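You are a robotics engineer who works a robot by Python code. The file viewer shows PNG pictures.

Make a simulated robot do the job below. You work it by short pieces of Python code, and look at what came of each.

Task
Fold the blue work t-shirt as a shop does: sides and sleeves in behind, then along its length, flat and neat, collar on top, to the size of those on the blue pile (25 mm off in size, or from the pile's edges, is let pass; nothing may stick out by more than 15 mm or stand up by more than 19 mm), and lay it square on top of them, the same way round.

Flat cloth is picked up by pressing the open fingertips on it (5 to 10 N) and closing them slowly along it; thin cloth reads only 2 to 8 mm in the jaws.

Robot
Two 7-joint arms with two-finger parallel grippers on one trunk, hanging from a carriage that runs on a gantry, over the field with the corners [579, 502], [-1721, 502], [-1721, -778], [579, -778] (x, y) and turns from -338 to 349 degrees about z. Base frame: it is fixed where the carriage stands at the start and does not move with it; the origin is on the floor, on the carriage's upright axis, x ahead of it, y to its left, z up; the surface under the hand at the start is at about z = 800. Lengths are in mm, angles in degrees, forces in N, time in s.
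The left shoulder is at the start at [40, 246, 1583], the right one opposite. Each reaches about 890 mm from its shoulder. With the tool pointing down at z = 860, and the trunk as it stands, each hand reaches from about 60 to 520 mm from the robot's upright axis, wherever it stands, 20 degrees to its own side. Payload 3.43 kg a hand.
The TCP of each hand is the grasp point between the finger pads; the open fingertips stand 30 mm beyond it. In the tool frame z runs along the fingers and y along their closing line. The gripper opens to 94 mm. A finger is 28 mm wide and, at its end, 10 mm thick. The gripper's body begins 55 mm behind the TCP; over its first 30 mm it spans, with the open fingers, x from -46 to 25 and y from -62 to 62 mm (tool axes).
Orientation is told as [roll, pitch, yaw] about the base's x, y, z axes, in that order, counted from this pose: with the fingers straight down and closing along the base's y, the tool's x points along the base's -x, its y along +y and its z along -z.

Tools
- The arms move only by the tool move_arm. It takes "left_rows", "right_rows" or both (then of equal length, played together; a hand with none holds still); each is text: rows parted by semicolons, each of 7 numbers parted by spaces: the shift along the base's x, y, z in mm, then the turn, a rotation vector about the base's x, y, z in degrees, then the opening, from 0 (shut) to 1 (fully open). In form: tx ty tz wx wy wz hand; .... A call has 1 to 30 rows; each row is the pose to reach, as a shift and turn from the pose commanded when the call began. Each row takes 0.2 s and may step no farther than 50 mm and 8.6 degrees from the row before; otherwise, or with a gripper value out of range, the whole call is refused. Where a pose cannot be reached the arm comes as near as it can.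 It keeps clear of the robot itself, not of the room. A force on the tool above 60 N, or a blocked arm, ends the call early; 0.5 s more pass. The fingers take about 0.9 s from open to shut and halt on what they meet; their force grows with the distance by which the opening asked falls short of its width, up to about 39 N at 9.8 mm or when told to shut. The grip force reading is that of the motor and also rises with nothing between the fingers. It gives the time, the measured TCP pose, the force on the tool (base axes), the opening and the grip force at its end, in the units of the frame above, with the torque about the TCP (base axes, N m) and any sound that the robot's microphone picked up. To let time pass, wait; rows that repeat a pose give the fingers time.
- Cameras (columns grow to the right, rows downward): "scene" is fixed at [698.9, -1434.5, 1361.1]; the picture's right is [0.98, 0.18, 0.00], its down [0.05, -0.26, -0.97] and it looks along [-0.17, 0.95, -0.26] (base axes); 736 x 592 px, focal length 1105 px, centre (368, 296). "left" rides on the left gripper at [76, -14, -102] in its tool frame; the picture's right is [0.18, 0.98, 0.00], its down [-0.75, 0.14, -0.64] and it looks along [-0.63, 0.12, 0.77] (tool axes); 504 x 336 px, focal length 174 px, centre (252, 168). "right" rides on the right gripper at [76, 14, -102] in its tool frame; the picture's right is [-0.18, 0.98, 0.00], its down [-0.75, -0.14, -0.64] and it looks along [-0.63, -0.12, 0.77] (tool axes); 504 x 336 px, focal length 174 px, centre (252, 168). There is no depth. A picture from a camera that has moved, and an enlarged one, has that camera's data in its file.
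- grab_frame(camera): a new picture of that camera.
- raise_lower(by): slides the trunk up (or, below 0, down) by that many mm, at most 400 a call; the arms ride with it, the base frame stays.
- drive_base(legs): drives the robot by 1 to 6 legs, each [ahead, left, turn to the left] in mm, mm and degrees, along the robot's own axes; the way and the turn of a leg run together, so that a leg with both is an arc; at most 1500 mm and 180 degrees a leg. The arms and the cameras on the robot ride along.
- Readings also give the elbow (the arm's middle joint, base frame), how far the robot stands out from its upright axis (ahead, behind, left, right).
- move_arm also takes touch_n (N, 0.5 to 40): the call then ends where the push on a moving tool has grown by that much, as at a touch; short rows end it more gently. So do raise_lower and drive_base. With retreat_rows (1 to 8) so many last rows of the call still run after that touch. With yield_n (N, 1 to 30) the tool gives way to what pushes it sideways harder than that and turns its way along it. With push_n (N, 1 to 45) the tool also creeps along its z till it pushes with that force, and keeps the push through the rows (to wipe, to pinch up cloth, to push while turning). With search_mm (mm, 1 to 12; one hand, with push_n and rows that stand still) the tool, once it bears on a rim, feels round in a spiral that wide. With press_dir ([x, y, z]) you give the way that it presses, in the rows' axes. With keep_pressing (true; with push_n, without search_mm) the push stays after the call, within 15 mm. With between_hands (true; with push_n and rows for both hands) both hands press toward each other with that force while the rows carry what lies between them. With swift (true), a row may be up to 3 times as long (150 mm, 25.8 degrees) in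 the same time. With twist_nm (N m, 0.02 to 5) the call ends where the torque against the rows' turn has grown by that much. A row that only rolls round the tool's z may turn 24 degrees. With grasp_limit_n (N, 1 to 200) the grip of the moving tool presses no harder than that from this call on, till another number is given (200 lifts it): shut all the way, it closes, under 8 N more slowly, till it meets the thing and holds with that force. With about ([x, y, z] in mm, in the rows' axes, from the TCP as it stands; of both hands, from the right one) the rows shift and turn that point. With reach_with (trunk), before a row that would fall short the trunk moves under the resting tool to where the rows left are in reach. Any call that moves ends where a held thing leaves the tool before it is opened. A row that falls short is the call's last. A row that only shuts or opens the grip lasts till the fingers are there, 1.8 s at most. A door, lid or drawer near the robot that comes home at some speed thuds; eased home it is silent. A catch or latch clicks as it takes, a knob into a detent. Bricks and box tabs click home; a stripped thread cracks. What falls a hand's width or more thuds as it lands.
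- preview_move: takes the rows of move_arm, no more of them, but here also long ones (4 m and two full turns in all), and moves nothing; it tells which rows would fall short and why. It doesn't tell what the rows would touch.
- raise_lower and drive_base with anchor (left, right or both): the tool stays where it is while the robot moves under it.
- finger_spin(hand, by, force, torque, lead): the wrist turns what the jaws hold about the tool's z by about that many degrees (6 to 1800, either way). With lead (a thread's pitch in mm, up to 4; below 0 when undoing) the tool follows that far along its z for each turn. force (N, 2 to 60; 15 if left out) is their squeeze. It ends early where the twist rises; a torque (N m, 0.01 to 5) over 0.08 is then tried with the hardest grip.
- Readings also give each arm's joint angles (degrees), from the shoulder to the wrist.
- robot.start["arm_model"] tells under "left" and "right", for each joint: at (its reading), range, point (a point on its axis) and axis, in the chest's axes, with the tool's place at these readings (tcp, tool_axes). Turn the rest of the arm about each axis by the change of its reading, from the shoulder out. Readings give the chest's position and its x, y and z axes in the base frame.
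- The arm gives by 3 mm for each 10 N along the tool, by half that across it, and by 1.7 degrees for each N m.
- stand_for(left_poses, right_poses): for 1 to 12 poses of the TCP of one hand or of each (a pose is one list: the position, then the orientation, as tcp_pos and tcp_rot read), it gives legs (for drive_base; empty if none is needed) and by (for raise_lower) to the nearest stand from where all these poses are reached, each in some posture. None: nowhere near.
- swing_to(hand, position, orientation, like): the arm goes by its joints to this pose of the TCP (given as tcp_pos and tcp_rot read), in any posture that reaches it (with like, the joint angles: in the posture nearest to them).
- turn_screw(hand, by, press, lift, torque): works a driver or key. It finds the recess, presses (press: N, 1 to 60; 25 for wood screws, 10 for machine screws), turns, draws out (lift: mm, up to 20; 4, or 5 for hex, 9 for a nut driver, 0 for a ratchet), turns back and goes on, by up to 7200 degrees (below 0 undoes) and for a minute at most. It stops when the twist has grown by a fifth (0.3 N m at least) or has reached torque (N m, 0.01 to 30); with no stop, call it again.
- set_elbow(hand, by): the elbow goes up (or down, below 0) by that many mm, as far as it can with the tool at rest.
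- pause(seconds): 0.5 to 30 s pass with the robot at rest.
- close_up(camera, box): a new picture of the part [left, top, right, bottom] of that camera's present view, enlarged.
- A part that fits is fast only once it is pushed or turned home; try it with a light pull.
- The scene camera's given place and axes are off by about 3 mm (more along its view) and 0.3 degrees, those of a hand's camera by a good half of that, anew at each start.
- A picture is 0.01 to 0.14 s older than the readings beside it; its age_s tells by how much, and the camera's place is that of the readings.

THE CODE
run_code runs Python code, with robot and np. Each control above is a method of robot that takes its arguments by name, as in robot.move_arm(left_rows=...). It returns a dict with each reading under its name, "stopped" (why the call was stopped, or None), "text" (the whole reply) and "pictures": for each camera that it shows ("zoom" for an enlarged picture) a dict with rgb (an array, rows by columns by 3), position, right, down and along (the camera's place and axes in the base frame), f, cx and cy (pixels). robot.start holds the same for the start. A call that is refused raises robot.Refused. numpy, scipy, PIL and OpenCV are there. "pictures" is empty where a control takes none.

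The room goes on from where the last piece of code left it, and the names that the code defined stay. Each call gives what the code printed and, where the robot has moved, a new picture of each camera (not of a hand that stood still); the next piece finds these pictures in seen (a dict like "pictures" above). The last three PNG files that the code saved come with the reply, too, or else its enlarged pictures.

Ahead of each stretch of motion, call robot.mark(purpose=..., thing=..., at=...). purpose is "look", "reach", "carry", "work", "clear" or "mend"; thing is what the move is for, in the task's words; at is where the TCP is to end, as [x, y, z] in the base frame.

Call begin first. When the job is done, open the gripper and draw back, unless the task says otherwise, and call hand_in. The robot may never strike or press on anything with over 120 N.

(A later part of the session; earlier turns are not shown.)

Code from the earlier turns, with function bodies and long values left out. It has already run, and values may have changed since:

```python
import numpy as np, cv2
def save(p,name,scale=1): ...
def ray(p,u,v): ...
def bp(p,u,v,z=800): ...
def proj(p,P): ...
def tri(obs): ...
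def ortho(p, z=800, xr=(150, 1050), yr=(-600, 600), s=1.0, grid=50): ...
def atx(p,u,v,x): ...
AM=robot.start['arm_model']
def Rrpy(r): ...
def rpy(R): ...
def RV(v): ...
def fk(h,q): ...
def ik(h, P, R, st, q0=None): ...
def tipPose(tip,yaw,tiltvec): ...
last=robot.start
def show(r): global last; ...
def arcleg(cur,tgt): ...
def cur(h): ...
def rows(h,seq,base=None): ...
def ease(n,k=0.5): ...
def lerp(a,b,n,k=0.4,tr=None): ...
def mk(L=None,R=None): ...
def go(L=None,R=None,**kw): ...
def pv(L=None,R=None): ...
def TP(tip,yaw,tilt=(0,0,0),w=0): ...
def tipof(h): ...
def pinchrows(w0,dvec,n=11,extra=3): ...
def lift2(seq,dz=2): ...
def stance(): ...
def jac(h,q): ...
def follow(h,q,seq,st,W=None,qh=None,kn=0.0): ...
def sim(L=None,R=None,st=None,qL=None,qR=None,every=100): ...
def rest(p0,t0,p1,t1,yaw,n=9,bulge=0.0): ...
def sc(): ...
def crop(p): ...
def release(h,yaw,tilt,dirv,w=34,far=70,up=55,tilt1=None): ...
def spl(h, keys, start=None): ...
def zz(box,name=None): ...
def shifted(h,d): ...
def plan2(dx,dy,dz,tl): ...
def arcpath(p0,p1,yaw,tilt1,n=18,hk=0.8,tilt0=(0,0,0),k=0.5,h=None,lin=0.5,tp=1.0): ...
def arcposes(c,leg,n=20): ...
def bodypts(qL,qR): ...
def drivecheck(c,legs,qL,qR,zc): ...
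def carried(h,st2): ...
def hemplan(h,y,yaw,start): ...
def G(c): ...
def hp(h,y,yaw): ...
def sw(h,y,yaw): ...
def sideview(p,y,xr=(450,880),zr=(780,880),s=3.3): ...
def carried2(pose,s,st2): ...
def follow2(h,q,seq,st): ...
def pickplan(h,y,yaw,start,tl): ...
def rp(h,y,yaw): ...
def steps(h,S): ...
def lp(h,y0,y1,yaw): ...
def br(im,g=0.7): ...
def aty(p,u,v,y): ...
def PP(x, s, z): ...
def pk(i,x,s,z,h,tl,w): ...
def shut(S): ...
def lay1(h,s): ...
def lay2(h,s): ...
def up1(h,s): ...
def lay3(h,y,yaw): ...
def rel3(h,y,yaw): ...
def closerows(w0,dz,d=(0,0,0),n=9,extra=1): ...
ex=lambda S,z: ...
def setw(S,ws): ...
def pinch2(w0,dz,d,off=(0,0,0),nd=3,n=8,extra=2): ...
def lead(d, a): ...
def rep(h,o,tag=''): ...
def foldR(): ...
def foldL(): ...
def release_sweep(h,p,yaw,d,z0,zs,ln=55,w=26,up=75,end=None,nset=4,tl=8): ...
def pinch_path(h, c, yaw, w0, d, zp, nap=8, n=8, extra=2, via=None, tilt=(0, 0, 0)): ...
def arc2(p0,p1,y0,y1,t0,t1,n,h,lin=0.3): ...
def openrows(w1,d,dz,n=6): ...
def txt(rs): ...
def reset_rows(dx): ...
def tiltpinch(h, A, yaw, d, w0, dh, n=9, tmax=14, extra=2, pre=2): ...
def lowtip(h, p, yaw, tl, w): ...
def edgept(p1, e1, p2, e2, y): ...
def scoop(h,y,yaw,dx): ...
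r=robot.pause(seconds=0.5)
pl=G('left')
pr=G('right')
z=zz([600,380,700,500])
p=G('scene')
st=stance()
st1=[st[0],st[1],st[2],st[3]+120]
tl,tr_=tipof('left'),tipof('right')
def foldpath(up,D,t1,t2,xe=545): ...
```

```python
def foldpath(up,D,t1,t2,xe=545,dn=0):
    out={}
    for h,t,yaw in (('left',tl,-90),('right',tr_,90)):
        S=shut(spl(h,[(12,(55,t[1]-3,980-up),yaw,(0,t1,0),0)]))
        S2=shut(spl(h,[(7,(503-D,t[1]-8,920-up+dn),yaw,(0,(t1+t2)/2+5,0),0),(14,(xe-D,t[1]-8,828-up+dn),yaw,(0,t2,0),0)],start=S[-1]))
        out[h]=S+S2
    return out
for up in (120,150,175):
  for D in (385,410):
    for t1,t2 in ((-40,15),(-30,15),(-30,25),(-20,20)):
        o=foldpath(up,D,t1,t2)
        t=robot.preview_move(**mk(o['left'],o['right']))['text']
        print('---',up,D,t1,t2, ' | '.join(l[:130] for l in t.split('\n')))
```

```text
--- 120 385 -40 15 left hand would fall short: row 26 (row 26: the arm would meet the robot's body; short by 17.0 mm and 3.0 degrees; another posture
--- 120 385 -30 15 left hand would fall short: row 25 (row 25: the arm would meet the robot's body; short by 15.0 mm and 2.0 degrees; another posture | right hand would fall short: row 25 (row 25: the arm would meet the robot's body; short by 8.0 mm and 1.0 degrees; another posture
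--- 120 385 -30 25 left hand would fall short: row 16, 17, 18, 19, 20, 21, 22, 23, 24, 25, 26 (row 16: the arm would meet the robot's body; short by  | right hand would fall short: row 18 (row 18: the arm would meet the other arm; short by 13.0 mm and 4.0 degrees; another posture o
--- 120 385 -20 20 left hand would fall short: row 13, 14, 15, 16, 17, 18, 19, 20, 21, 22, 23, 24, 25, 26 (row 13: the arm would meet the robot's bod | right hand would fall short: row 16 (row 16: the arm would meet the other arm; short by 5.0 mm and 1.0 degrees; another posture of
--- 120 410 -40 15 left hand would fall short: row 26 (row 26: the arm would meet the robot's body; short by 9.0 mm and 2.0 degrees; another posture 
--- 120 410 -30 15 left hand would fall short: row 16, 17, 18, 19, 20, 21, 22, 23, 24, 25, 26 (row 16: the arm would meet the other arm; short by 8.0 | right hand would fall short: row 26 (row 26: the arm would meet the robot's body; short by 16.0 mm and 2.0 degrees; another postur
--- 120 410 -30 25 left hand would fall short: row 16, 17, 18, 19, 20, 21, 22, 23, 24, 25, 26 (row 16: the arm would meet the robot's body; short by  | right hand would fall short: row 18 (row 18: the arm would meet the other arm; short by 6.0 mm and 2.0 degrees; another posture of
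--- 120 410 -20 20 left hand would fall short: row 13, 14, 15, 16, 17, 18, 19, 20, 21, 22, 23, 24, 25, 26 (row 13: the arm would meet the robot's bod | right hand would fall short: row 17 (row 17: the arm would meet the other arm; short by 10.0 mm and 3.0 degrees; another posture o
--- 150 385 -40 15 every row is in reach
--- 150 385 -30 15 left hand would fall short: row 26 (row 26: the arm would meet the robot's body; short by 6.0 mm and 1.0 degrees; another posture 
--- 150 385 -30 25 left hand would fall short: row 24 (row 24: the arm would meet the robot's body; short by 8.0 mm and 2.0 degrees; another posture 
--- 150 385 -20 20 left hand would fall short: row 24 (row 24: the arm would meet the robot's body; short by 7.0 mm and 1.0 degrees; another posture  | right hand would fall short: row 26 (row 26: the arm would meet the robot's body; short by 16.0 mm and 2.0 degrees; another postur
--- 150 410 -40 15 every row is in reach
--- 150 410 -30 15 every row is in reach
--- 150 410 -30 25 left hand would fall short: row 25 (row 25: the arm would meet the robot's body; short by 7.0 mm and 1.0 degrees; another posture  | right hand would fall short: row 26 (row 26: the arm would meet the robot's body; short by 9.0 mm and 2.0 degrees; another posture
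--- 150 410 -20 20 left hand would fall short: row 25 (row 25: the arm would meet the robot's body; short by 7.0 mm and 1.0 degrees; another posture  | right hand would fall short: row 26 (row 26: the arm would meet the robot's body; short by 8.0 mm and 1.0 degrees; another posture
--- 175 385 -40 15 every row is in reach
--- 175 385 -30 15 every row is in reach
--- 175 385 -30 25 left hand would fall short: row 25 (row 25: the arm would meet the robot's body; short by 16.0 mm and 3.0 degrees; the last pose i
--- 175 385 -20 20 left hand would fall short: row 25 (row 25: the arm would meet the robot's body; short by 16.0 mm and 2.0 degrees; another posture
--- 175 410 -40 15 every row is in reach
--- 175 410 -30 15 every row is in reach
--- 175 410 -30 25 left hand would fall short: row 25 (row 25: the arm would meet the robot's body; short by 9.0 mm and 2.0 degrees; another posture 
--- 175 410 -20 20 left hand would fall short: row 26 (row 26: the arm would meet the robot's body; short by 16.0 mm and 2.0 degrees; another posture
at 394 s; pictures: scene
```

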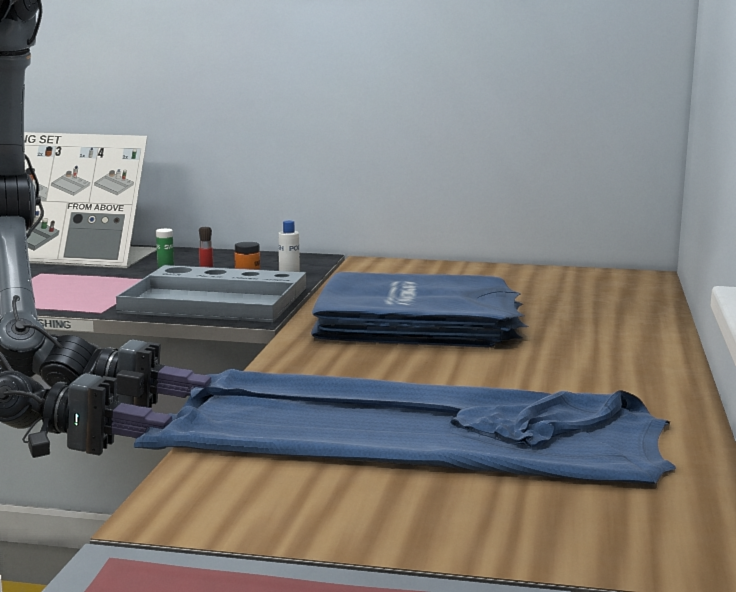

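```python
robot.mark(purpose='work',thing='blue work t-shirt: lift the hem for the lengthwise fold',at=[36,-43,1003])
show(robot.raise_lower(by=150))
L=shut(spl('left',[(12,(50,38.5,980),-90,(0,-40,0),0)]))
R=shut(spl('right',[(12,(50,-125,980),90,(0,-40,0),0)]))
print(steps('left',L),steps('right',R))
if 'every row' in pv(L,R):
    go(L,R)
    z=zz([300,340,620,520]); save(z,'z.png',1.4)
    p=G('scene'); save(ortho(p,805,(100,900),(-250,200),1.3),'o.png')
```

```text
t 396.4 stopped None base [-225.0, -37.8, -0.6] chest [-229.8, -39.1, 1524.7]
  left [155.5, 41.7, 956.8] [84.3, -0.1, -89.8] F [0.8, 0.7, 0.5] w 4.4 g 16.9 q [-7.2, 6.6, -57.7, 64.9, 61.6, 14.0, -61.3] el [-213.0, 220.0, 1186.0]
  right [154.5, -121.9, 957.5] [-83.8, -0.3, 89.9] F [-2.1, 1.0, -0.3] w 4.6 g 16.8 q [-3.3, 8.7, -65.9, 63.8, 66.2, 8.3, -57.2] el [-199.0, -308.0, 1185.0]
(np.float64(11.8), np.float64(3.7)) (np.float64(11.7), np.float64(3.7))
every row is in reach
t 400.0 stopped None base [-225.0, -37.8, -0.6] chest [-229.8, -39.0, 1524.9]
  left [30.5, 38.6, 1003.3] [39.8, -0.1, -90.1] F [1.5, 0.5, 3.2] w 4.4 g 17.1 q [-22.9, 17.5, -58.4, 112.8, 62.0, -39.1, -92.6] el [-300.0, 284.0, 1213.0]
  right [30.9, -124.8, 1003.6] [-40.4, 0.0, 90.3] F [-1.1, 0.5, 0.0] w 4.6 g 17.3 q [-16.1, 22.7, -66.4, 112.6, 66.0, -42.3, -87.8] el [-271.0, -389.0, 1210.0]
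at 401 s; pictures: scene, right, left, z.png, o.png
```

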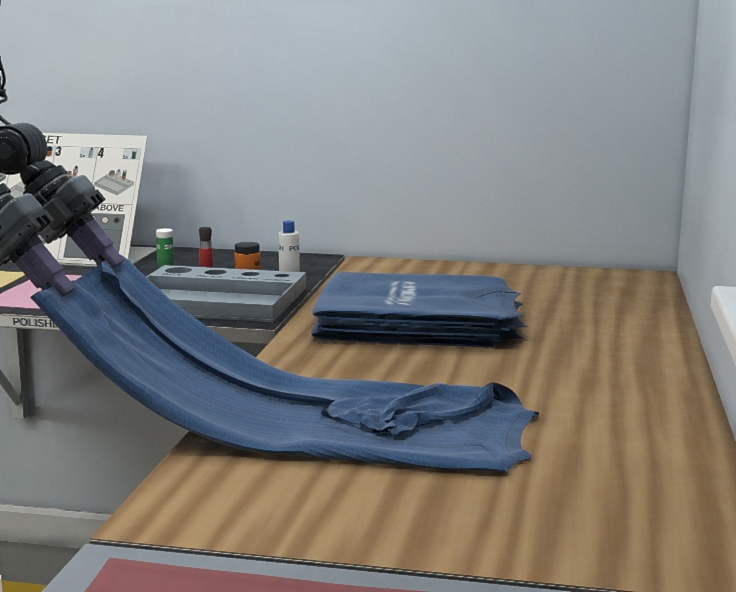

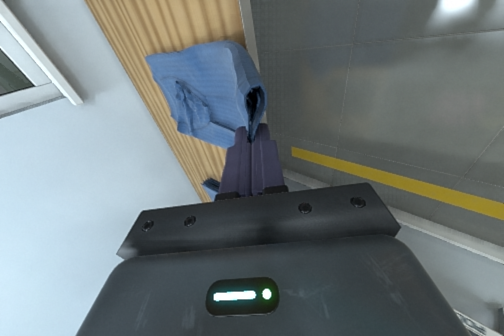

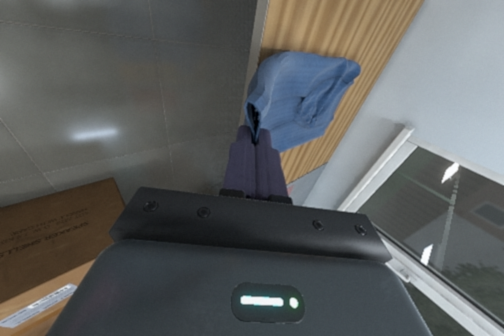

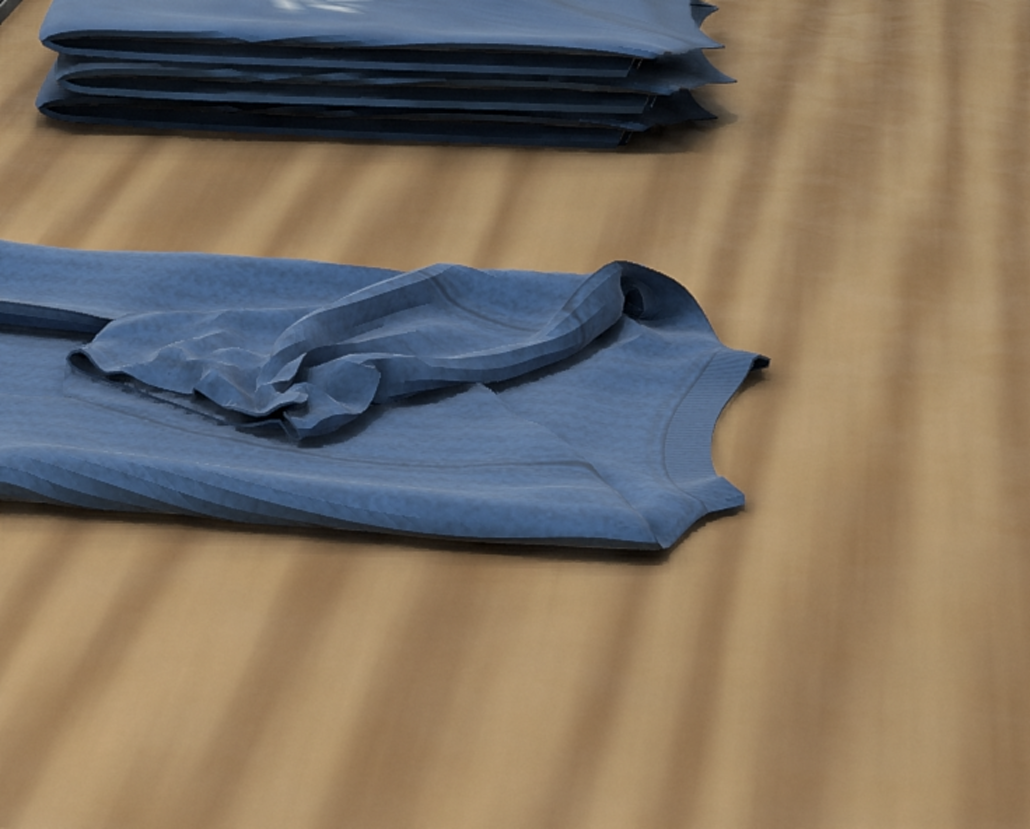

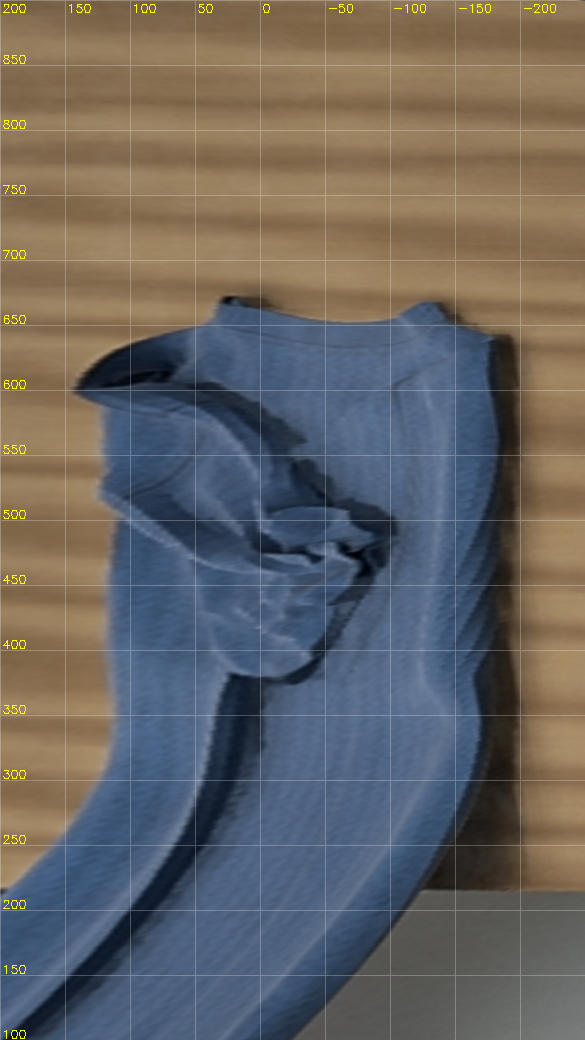

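```python
robot.mark(purpose='work',thing='blue work t-shirt: fold the hem half over toward the collar',at=[570,-47,858])
show(robot.drive_base(legs=[[425,0,0]]))
z=zz([240,300,600,520]); save(z,'z.png',1.4)
p=G('scene'); save(sideview(p,-180,(200,720),(780,1040),2.0),'sv.png')
print(tipof('left'),tipof('right'))
```

```text
t 403.6 stopped None base [197.7, -44.4, -0.6] chest [194.4, -43.6, 1524.9]
  left [454.5, 33.5, 1003.3] [39.8, -0.1, -90.2] F [1.2, 0.8, 2.3] w 4.4 g 16.8 q [-22.9, 17.5, -58.4, 112.8, 62.1, -39.0, -92.6] el [125.0, 280.0, 1213.0]
  right [454.9, -129.6, 1003.3] [-40.0, 0.1, 90.2] F [0.4, 0.5, 0.1] w 4.6 g 16.9 q [-16.0, 22.5, -66.3, 112.6, 66.1, -42.8, -88.1] el [153.0, -392.0, 1210.0]
[473.70303357  33.39274104 980.2515294 ] [ 474.18365082 -129.5727973   980.31870171]
at 404 s; pictures: scene, right, left, z.png, sv.png
```

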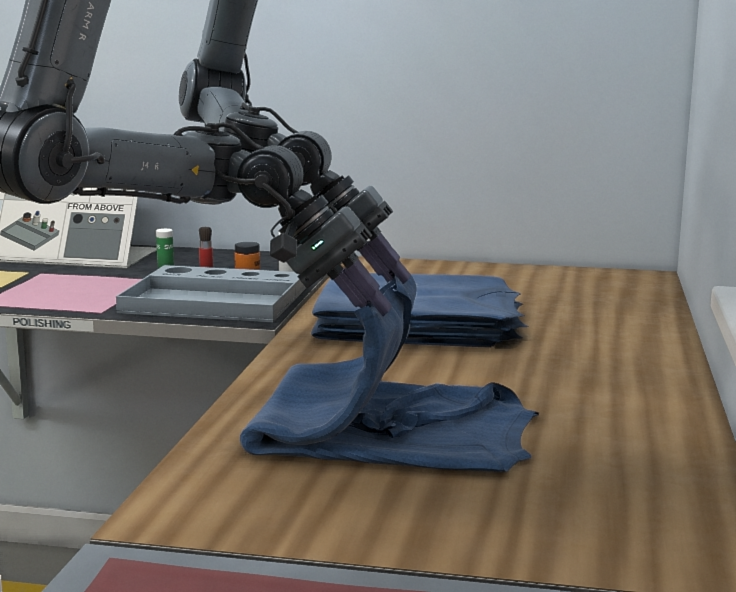

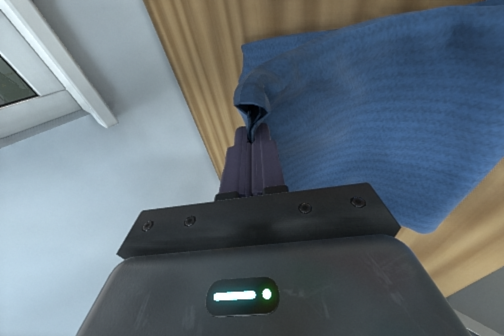

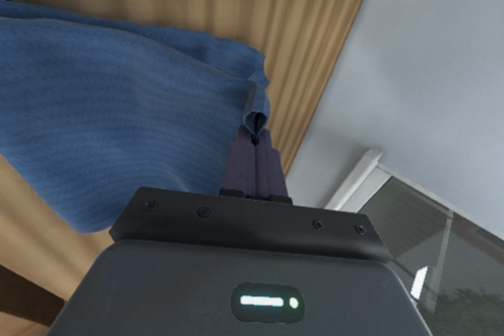

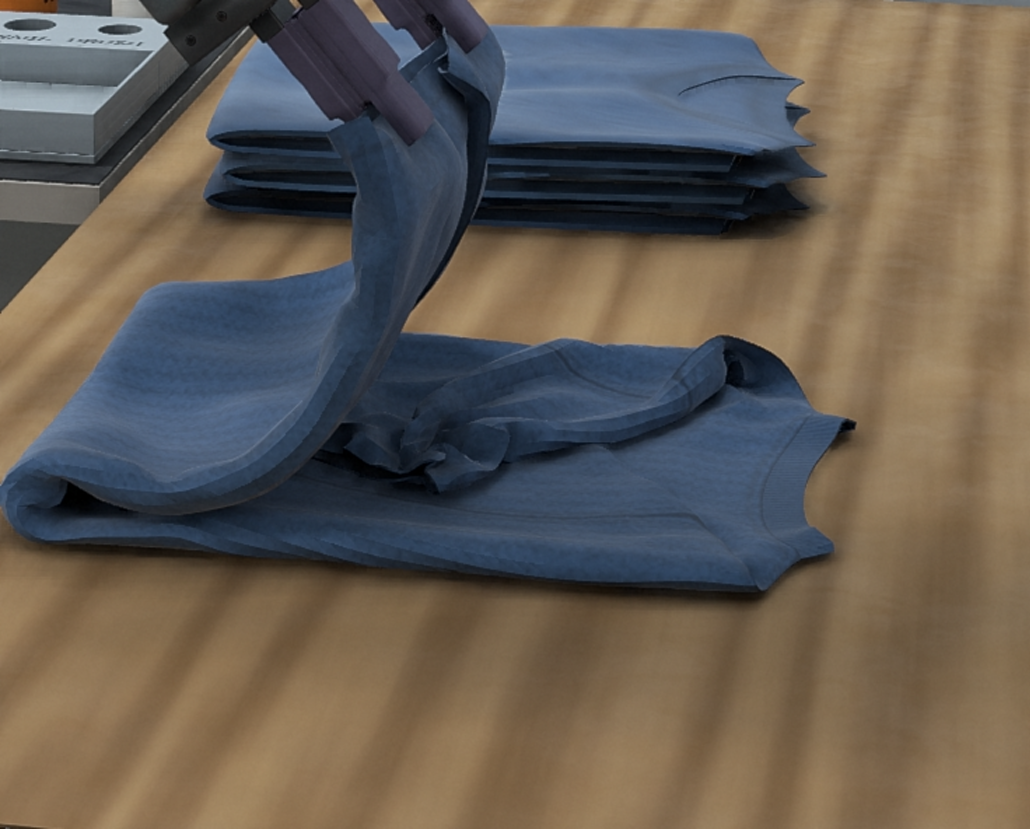

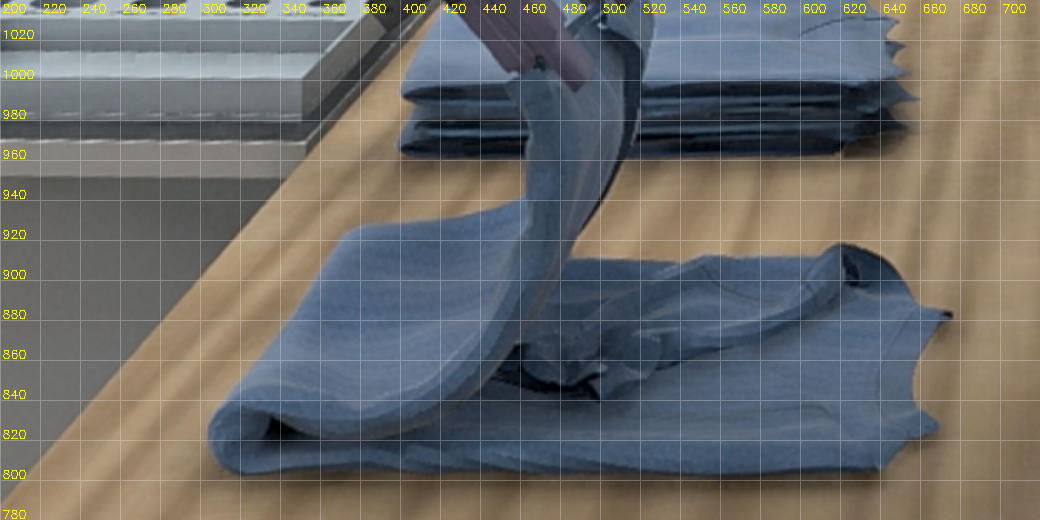

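```python
p=G('scene')
print(bp(p,292,366,z=832).round(),bp(p,241,438,z=820).round())
tl,tr_=tipof('left'),tipof('right')
for t2 in (22,18,15,10):
    L=shut(spl('left',[(7,(537,tl[1],925),-90,(0,-8,0),0),(15,(577,tl[1],840),-90,(0,t2,0),0)]))
    R=shut(spl('right',[(7,(537,tr_[1],920),90,(0,-8,0),0),(15,(577,tr_[1],830),90,(0,t2,0),0)]))
    print(t2,steps('left',L),steps('right',R))
    if 'every row' in pv(L,R): break
else: raise SystemExit
robot.mark(purpose='work',thing='blue work t-shirt: lay the hem half down',at=L[-1][0].round().tolist())
go(L,R)
z=zz([230,330,570,500]); save(z,'z.png',1.4)
p=G('scene'); save(sideview(p,-180,(260,720),(780,960),2.4),'sv.png')
print(tipof('left'),tipof('right'))
```

```text
[305.  85. 832.] [ 302. -171.  820.]
22 (np.float64(13.7), np.float64(4.5)) (np.float64(14.1), np.float64(4.6))
left hand would fall short: row 15 (row 15: the arm would meet the robot's body; short by 7.0 mm and 2.0 degrees; another posture of the arm reaches the last pose; with reach_with the robot looks for a place from which the rows are in reach)
18 (np.float64(13.7), np.float64(4.5)) (np.float64(13.9), np.float64(4.6))
every row is in reach
t 409.6 stopped None base [198.2, -44.4, -0.6] chest [195.0, -43.6, 1524.6]
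  left [587.2, 33.2, 868.5] [-18.0, -0.1, -89.9] F [-1.0, -1.8, 1.8] w 4.4 g 16.9 q [12.1, -10.1, -15.0, 55.0, 11.2, -86.4, -82.5] el [336.0, 134.0, 1206.0]
  right [587.0, -130.5, 858.7] [17.9, 0.0, 90.1] F [-1.0, 0.6, 1.2] w 4.6 g 16.7 q [13.4, -9.8, -14.8, 51.7, 7.1, -84.3, -80.2] el [340.0, -226.0, 1208.0]
[577.9295912   33.13402281 839.96834797] [ 577.77931551 -130.51609315  830.15216788]
at 412 s; pictures: scene, right, left, z.png, sv.png
```

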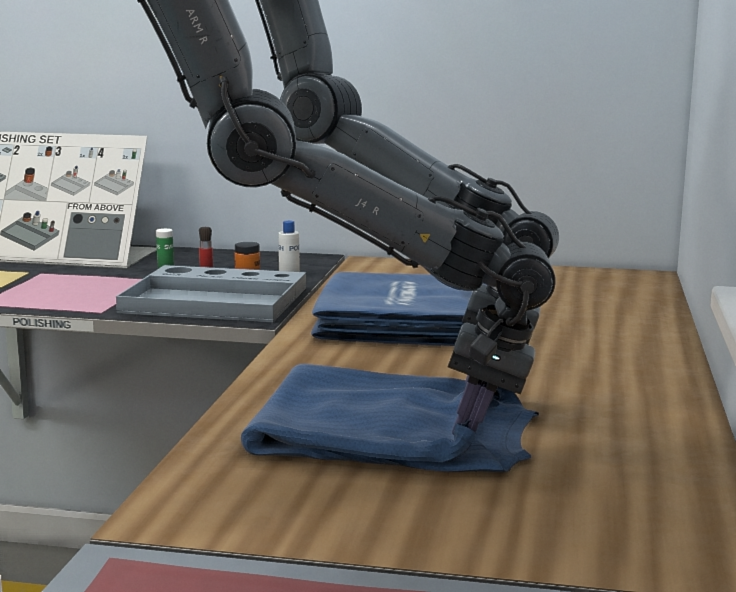

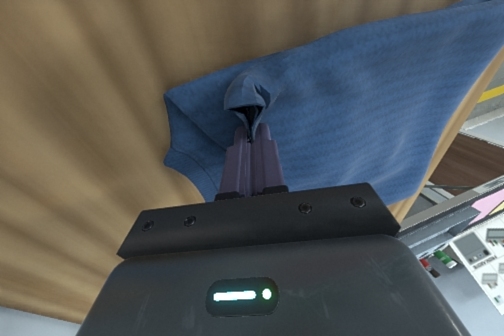

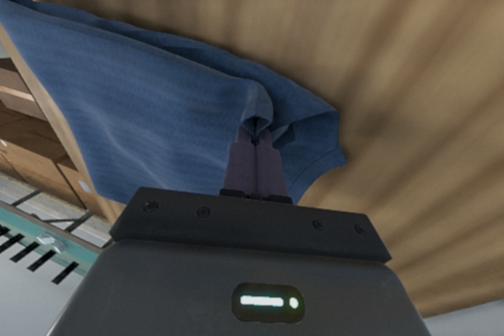

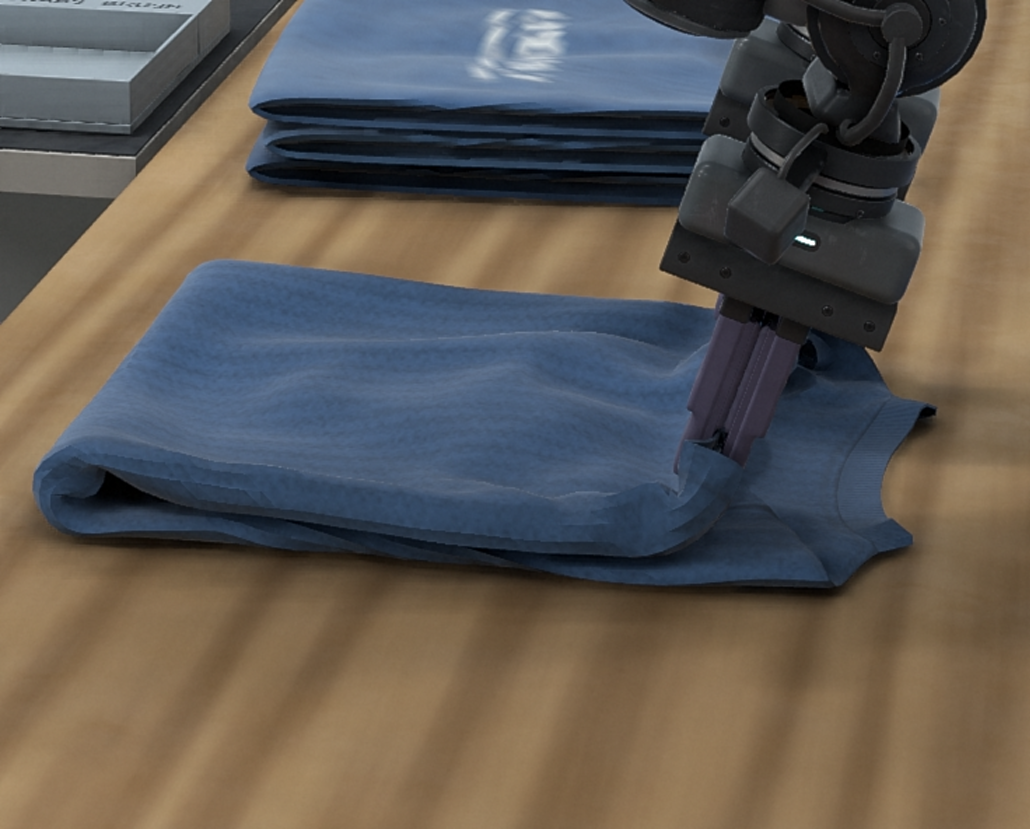

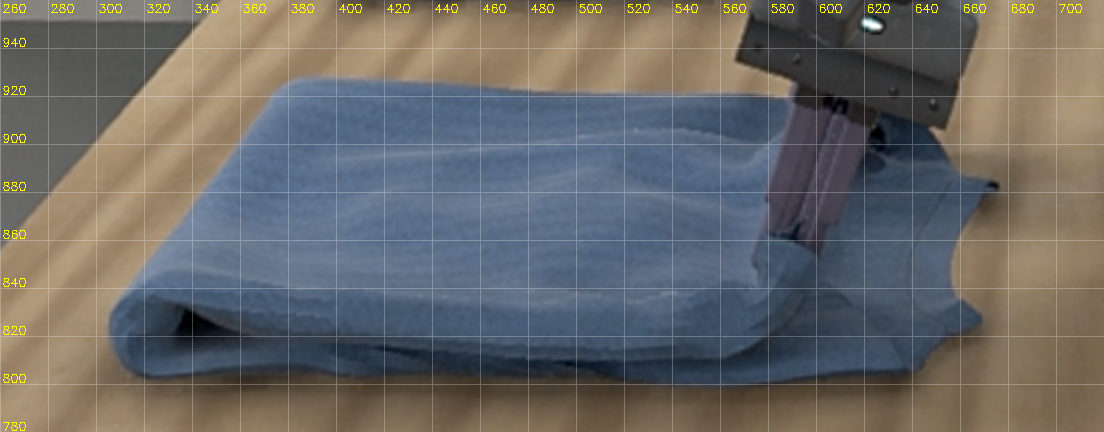

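```python
st=stance();Rb=RV([0,0,st[2]])
def rel(f,l,z): return np.r_[(Rb@[f,l,0])[:2]+st[:2],z]
def seqrel(f,dz,tr,sp=115):
    out={}
    for h,sg,yaw in (('left',1,-90),('right',-1,90)):
        y=yaw+st[2]
        out[h]=spl(h,[(3,tipof(h)+[15,0,60],y,(0,10,0),40),(8,rel(f,sg*sp,900-dz),y,(0,-10,0),60),(11,rel(f,sg*sp,809-dz),y,(0,-10,0),60),(13,rel(f+20,sg*sp,808-dz),y,(0,-23,0),10),
                      (18,rel(f+80,sg*sp,912-dz),y,(0,5,0),10),(23,rel(f+80,sg*sp,915-dz),y,(0,tr-10,0),10),(27,rel(f+110,sg*sp,865-dz),y,(0,tr,0),10),(30,rel(f+150,sg*sp,910-dz),y,(0,tr-10,0),60)])
    return out
for dz in (0,50):
  for f in (60,120,180):
    for tr in (30,45):
        o=seqrel(f,dz,tr)
        t=robot.preview_move(**mk(o['left'],o['right']))['text']
        print('---',dz,f,tr, ' | '.join(l[:150] for l in t.split('\n')))
```

```text
--- 0 60 30 every row is in reach
--- 0 60 45 every row is in reach
--- 0 120 30 every row is in reach
--- 0 120 45 every row is in reach
--- 0 180 30 every row is in reach
--- 0 180 45 every row is in reach
--- 50 60 30 every row is in reach
--- 50 60 45 every row is in reach
--- 50 120 30 every row is in reach
--- 50 120 45 every row is in reach
--- 50 180 30 every row is in reach
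--- 50 180 45 every row is in reach
at 413 s; pictures: scene
```

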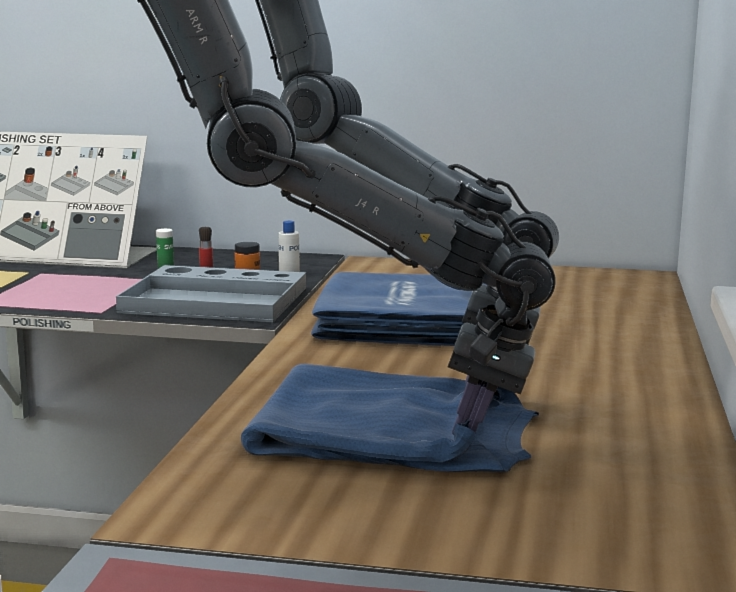

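```python
seq={}
for h,sg,yaw in (('left',1,-90),('right',-1,90)):
    t=tipof(h);y=yaw+st[2]
    S=spl(h,[(3,t+[1,0,1],yaw,(0,17,0),20),(6,t+[16,0,20],yaw,(0,13,0),34),(9,t+[28,0,55],yaw,(0,7,0),50),(12,(570,t[1]+sg*10,930),y,(0,2,0),56),(22,rel(120,sg*115,925),y,(0,-10,0),56)])
    seq[h]=setw(S,[20,20,22]);print(steps(h,seq[h]))
if 'every row' in pv(seq['left'],seq['right']):
    robot.mark(purpose='clear',thing='blue work t-shirt: let the hem go',at=seq['left'][-1][0].round().tolist())
    go(seq['left'],seq['right'])
    z=zz([230,340,570,500]); save(z,'z.png',1.4)
    p=G('scene'); save(sideview(p,-180,(260,720),(780,960),2.4),'sv.png')
```

```text
(np.float64(35.3), np.float64(2.0))
(np.float64(35.8), np.float64(2.0))
every row is in reach
t 418.2 stopped None base [198.2, -44.4, -0.6] chest [195.0, -43.6, 1525.2]
  left [311.1, 70.5, 954.3] [10.0, 0.2, -90.6] F [1.5, 1.1, 1.9] w 55.6 g 0.1 q [-10.5, 36.8, -81.7, 116.9, 53.4, -70.7, -58.6] el [192.0, 381.0, 1239.0]
  right [308.0, -159.7, 954.9] [-9.9, -0.2, 89.2] F [-0.2, -0.1, -1.2] w 56.0 g 0.0 q [-11.7, 36.7, -80.3, 117.2, 52.7, -70.2, -59.0] el [177.0, -467.0, 1240.0]
at 418 s; pictures: scene, right, left, z.png, sv.png
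```

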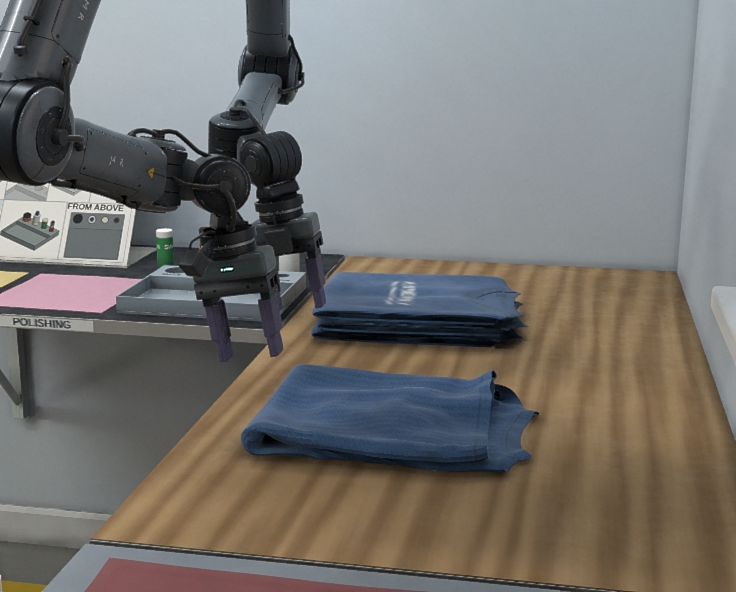

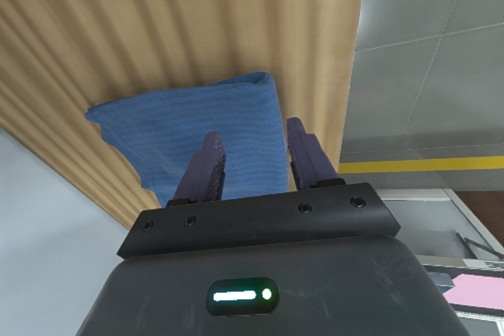

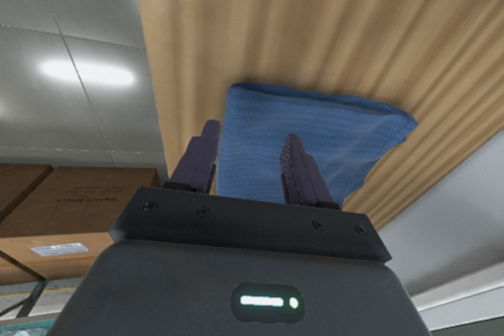

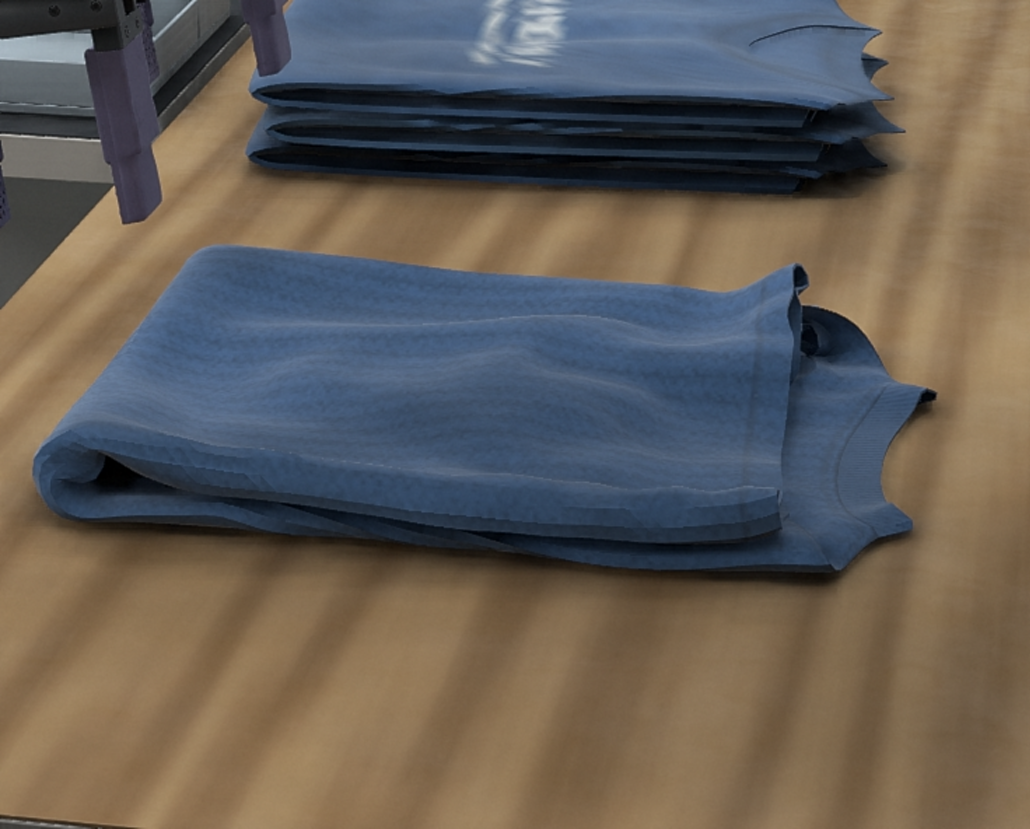

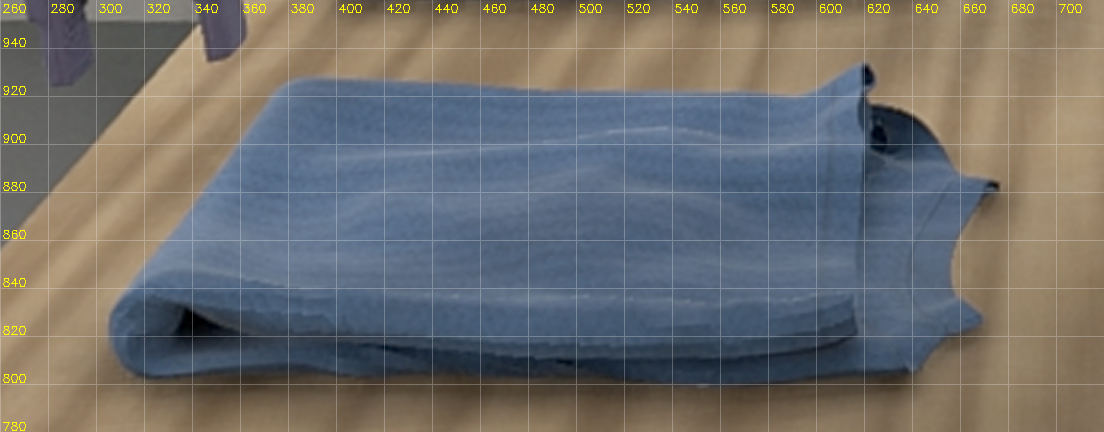

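```python
st=stance();Rb=RV([0,0,st[2]])
def seq2(f,dz,tr,lat,sp=115):
    out={}
    for h,sg,yaw in (('left',1,-90),('right',-1,90)):
        y=yaw+st[2];l=sg*sp+lat
        out[h]=spl(h,[(6,rel(f,l,900-dz),y,(0,-10,0),60),(9,rel(f,l,809-dz),y,(0,-10,0),60),(11,rel(f+20,l,808-dz),y,(0,-23,0),10),
                      (17,rel(f+80,l,912-dz),y,(0,5,0),10),(23,rel(f+80,l,915-dz),y,(0,tr-10,0),10),(27,rel(f+110,l,865-dz),y,(0,tr,0),10),(30,rel(f+150,l,910-dz),y,(0,tr-10,0),60)])
    return out
for dz in (0,60,100,130):
  for lat in (0,-50):
    o=seq2(120,dz,40,lat)
    t=robot.preview_move(**mk(o['left'],o['right']))['text']
    print('---',dz,lat,' | '.join(l[:150] for l in t.split('\n')))
    for h in ('right',):
        oo=follow2(h,last[h+'_joint angles'],o[h],st)
        print('    ',h,[int(st[1]-b[3,1]) for a,b,e in oo[::3]],'err',max(e for a,b,e in oo).round(1))
pl,pr=seen['left'],seen['right']
save(np.hstack([ortho(pr,812,(250,700),(-250,-50),2.2),ortho(pl,815,(250,700),(-50,150),2.2)]),'o.png')
```

```text
--- 0 0 every row is in reach
     right [423, 421, 408, 380, 389, 337, 255, 212, 196, 193] err 0.0
--- 0 -50 every row is in reach
     right [435, 455, 445, 414, 425, 347, 226, 184, 188, 198] err 0.0
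--- 60 0 every row is in reach
     right [422, 410, 380, 345, 359, 339, 260, 212, 199, 200] err 0.0
--- 60 -50 every row is in reach
     right [434, 442, 415, 379, 393, 371, 271, 212, 213, 225] err 0.0
--- 100 0 every row is in reach
     right [420, 399, 358, 315, 334, 335, 271, 223, 209, 207] err 0.0
--- 100 -50 every row is in reach
     right [431, 429, 392, 349, 368, 369, 299, 242, 237, 239] err 0.0
--- 130 0 left hand would fall short: row 27 (row 27: the arm is stretched; short by 10.0 mm and 2.0 degrees; another posture of the arm reaches the last pose;  | right hand would fall short: row 27, 28 (row 27: the arm is stretched; short by 11.0 mm and 2.0 degrees; another posture of the arm reaches the last p
     right [418, 388, 339, 287, 312, 328, 277, 233, 215, 189] err 222.9
--- 130 -50 left hand would fall short: row 26, 27, 28 (row 26: the arm would meet the robot's body; short by 13.0 mm and 2.0 degrees; another posture of the arm  | right hand would fall short: row 27 (row 27: the arm is stretched; short by 5.0 mm and 1.0 degrees; another posture of the arm reaches the last pose; 
     right [428, 418, 372, 322, 346, 362, 310, 262, 247, 221] err 98.2
at 418 s; pictures: scene, o.png
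```

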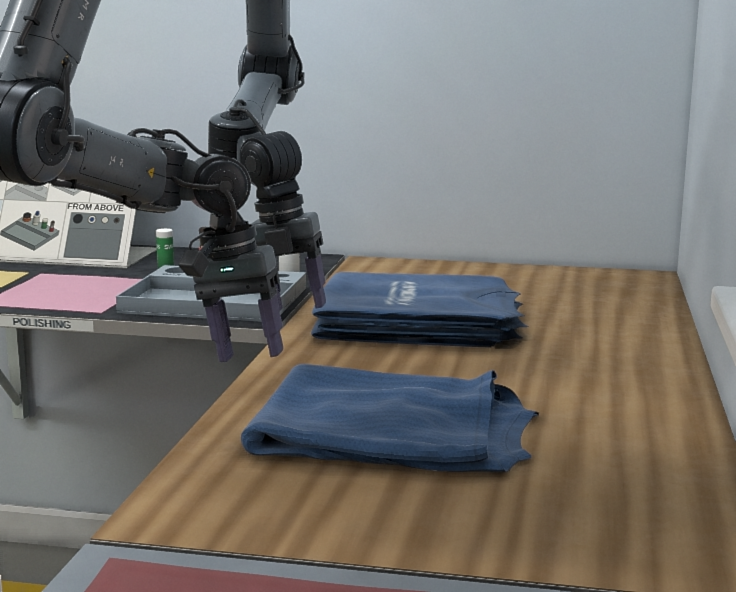

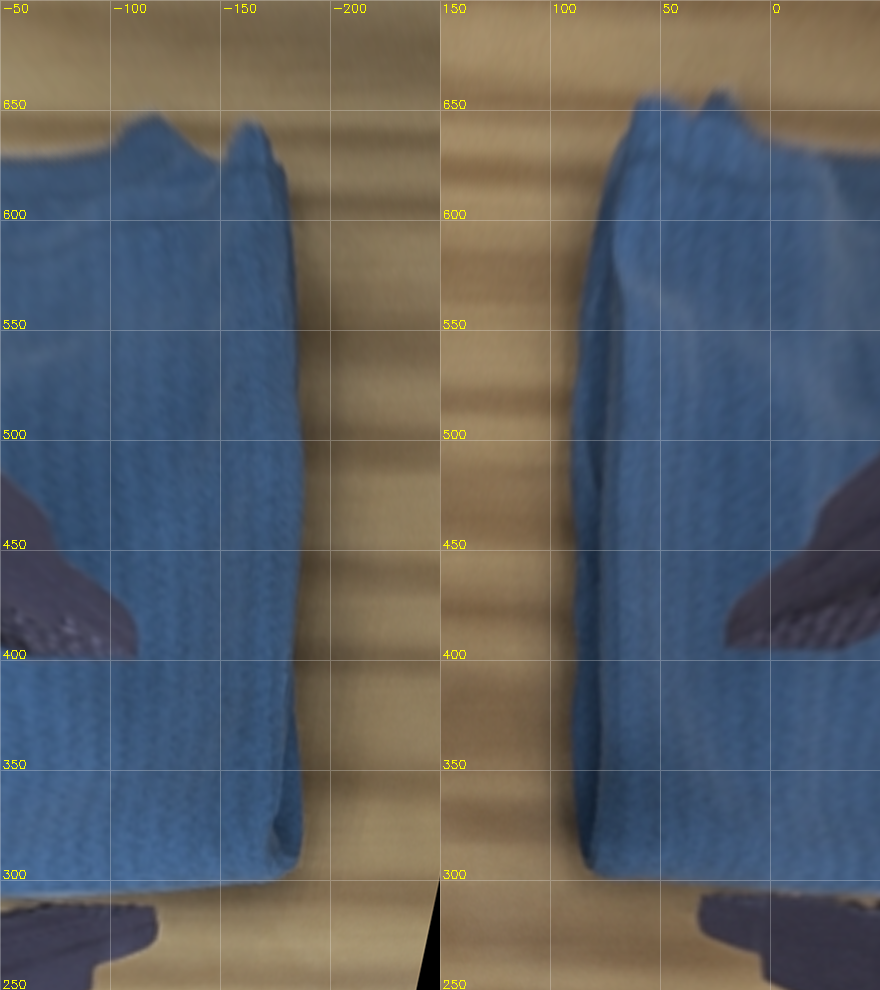

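```python
print(last['stands out'])
b=last['robot x, y, heading']
leg=arcleg(b,[398,-315,90]);print(leg)
drivecheck(b,[leg],last['left_joint angles'],last['right_joint angles'],1595)
```

```text
[260.0, 90.0, 490.0, 490.0]
[-53.7481143196541, -370.2686618360354, 90.6]
base x 195.0 398.0 y -315.0 -44.0
   left_elbow max x [ 194.  380. 1309.] max y 380.0 end [ -26. -323. 1309.]
   left_wrist max x [ 283. -233. 1211.] max y 70.0 end [ 283. -233. 1211.]
   left_tip max x [319.  70. 994.] max y 70.0 end [ 282. -195.  994.]
   left_cam max x [ 297.  165. 1125.] max y 165.0 end [ 188. -218. 1125.]
   right_elbow max x [ 822. -329. 1310.] max y -329.0 end [ 822. -329. 1310.]
   right_wrist max x [ 513. -233. 1212.] max y -160.0 end [ 513. -233. 1212.]
   right_tip max x [ 512. -195.  995.] max y -160.0 end [ 512. -195.  995.]
   right_cam max x [ 608. -218. 1125.] max y -218.0 end [ 608. -218. 1125.]
at 418 s; pictures: none, as the robot has not moved
```

```python
robot.mark(purpose='reach',thing='folded blue work t-shirt, near long side',at=[505,-200,1025])
show(robot.raise_lower(by=70))
leg=arcleg(last['robot x, y, heading'],[390,-315,90])
r=show(robot.drive_base(legs=[leg]));print(r['stands out'])
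pl,pr=G('left'),G('right')
save(np.hstack([pl['rgb'],pr['rgb']]),'h.png',1.6)
save(np.hstack([ortho(pl,812,(250,700),(-250,150),1.5),ortho(pr,812,(250,700),(-250,150),1.5)]),'o.png')
```

```text
t 419.6 stopped None base [198.2, -44.4, -0.6] chest [195.1, -43.6, 1594.6]
  left [311.4, 70.2, 1024.1] [9.9, 0.2, -90.7] F [0.3, -0.5, 1.1] w 55.6 g 0.1 q [-10.4, 36.8, -81.8, 117.0, 53.5, -70.8, -58.7] el [192.0, 381.0, 1309.0]
  right [307.7, -159.9, 1024.1] [-9.9, -0.2, 89.3] F [0.3, -1.3, -0.3] w 56.0 g 0.0 q [-11.6, 36.8, -80.4, 117.2, 52.4, -70.3, -58.6] el [177.0, -468.0, 1310.0]
t 423.7 stopped None base [388.5, -315.0, 90.4] chest [387.4, -312.0, 1594.6]
  left [271.3, -198.0, 1024.4] [9.9, 0.2, 0.5] F [-1.2, 1.7, 1.0] w 55.6 g 0.1 q [-10.3, 36.8, -81.9, 117.0, 53.6, -70.9, -58.8] el [-37.0, -323.0, 1309.0]
  right [501.6, -196.7, 1024.6] [-9.9, -0.2, -179.6] F [1.0, 1.4, 1.1] w 56.0 g 0.0 q [-11.6, 36.9, -80.5, 117.3, 52.5, -70.3, -58.7] el [812.0, -321.0, 1310.0]
[260.0, 90.0, 490.0, 500.0]
at 424 s; pictures: scene, right, left, h.png, o.png
```

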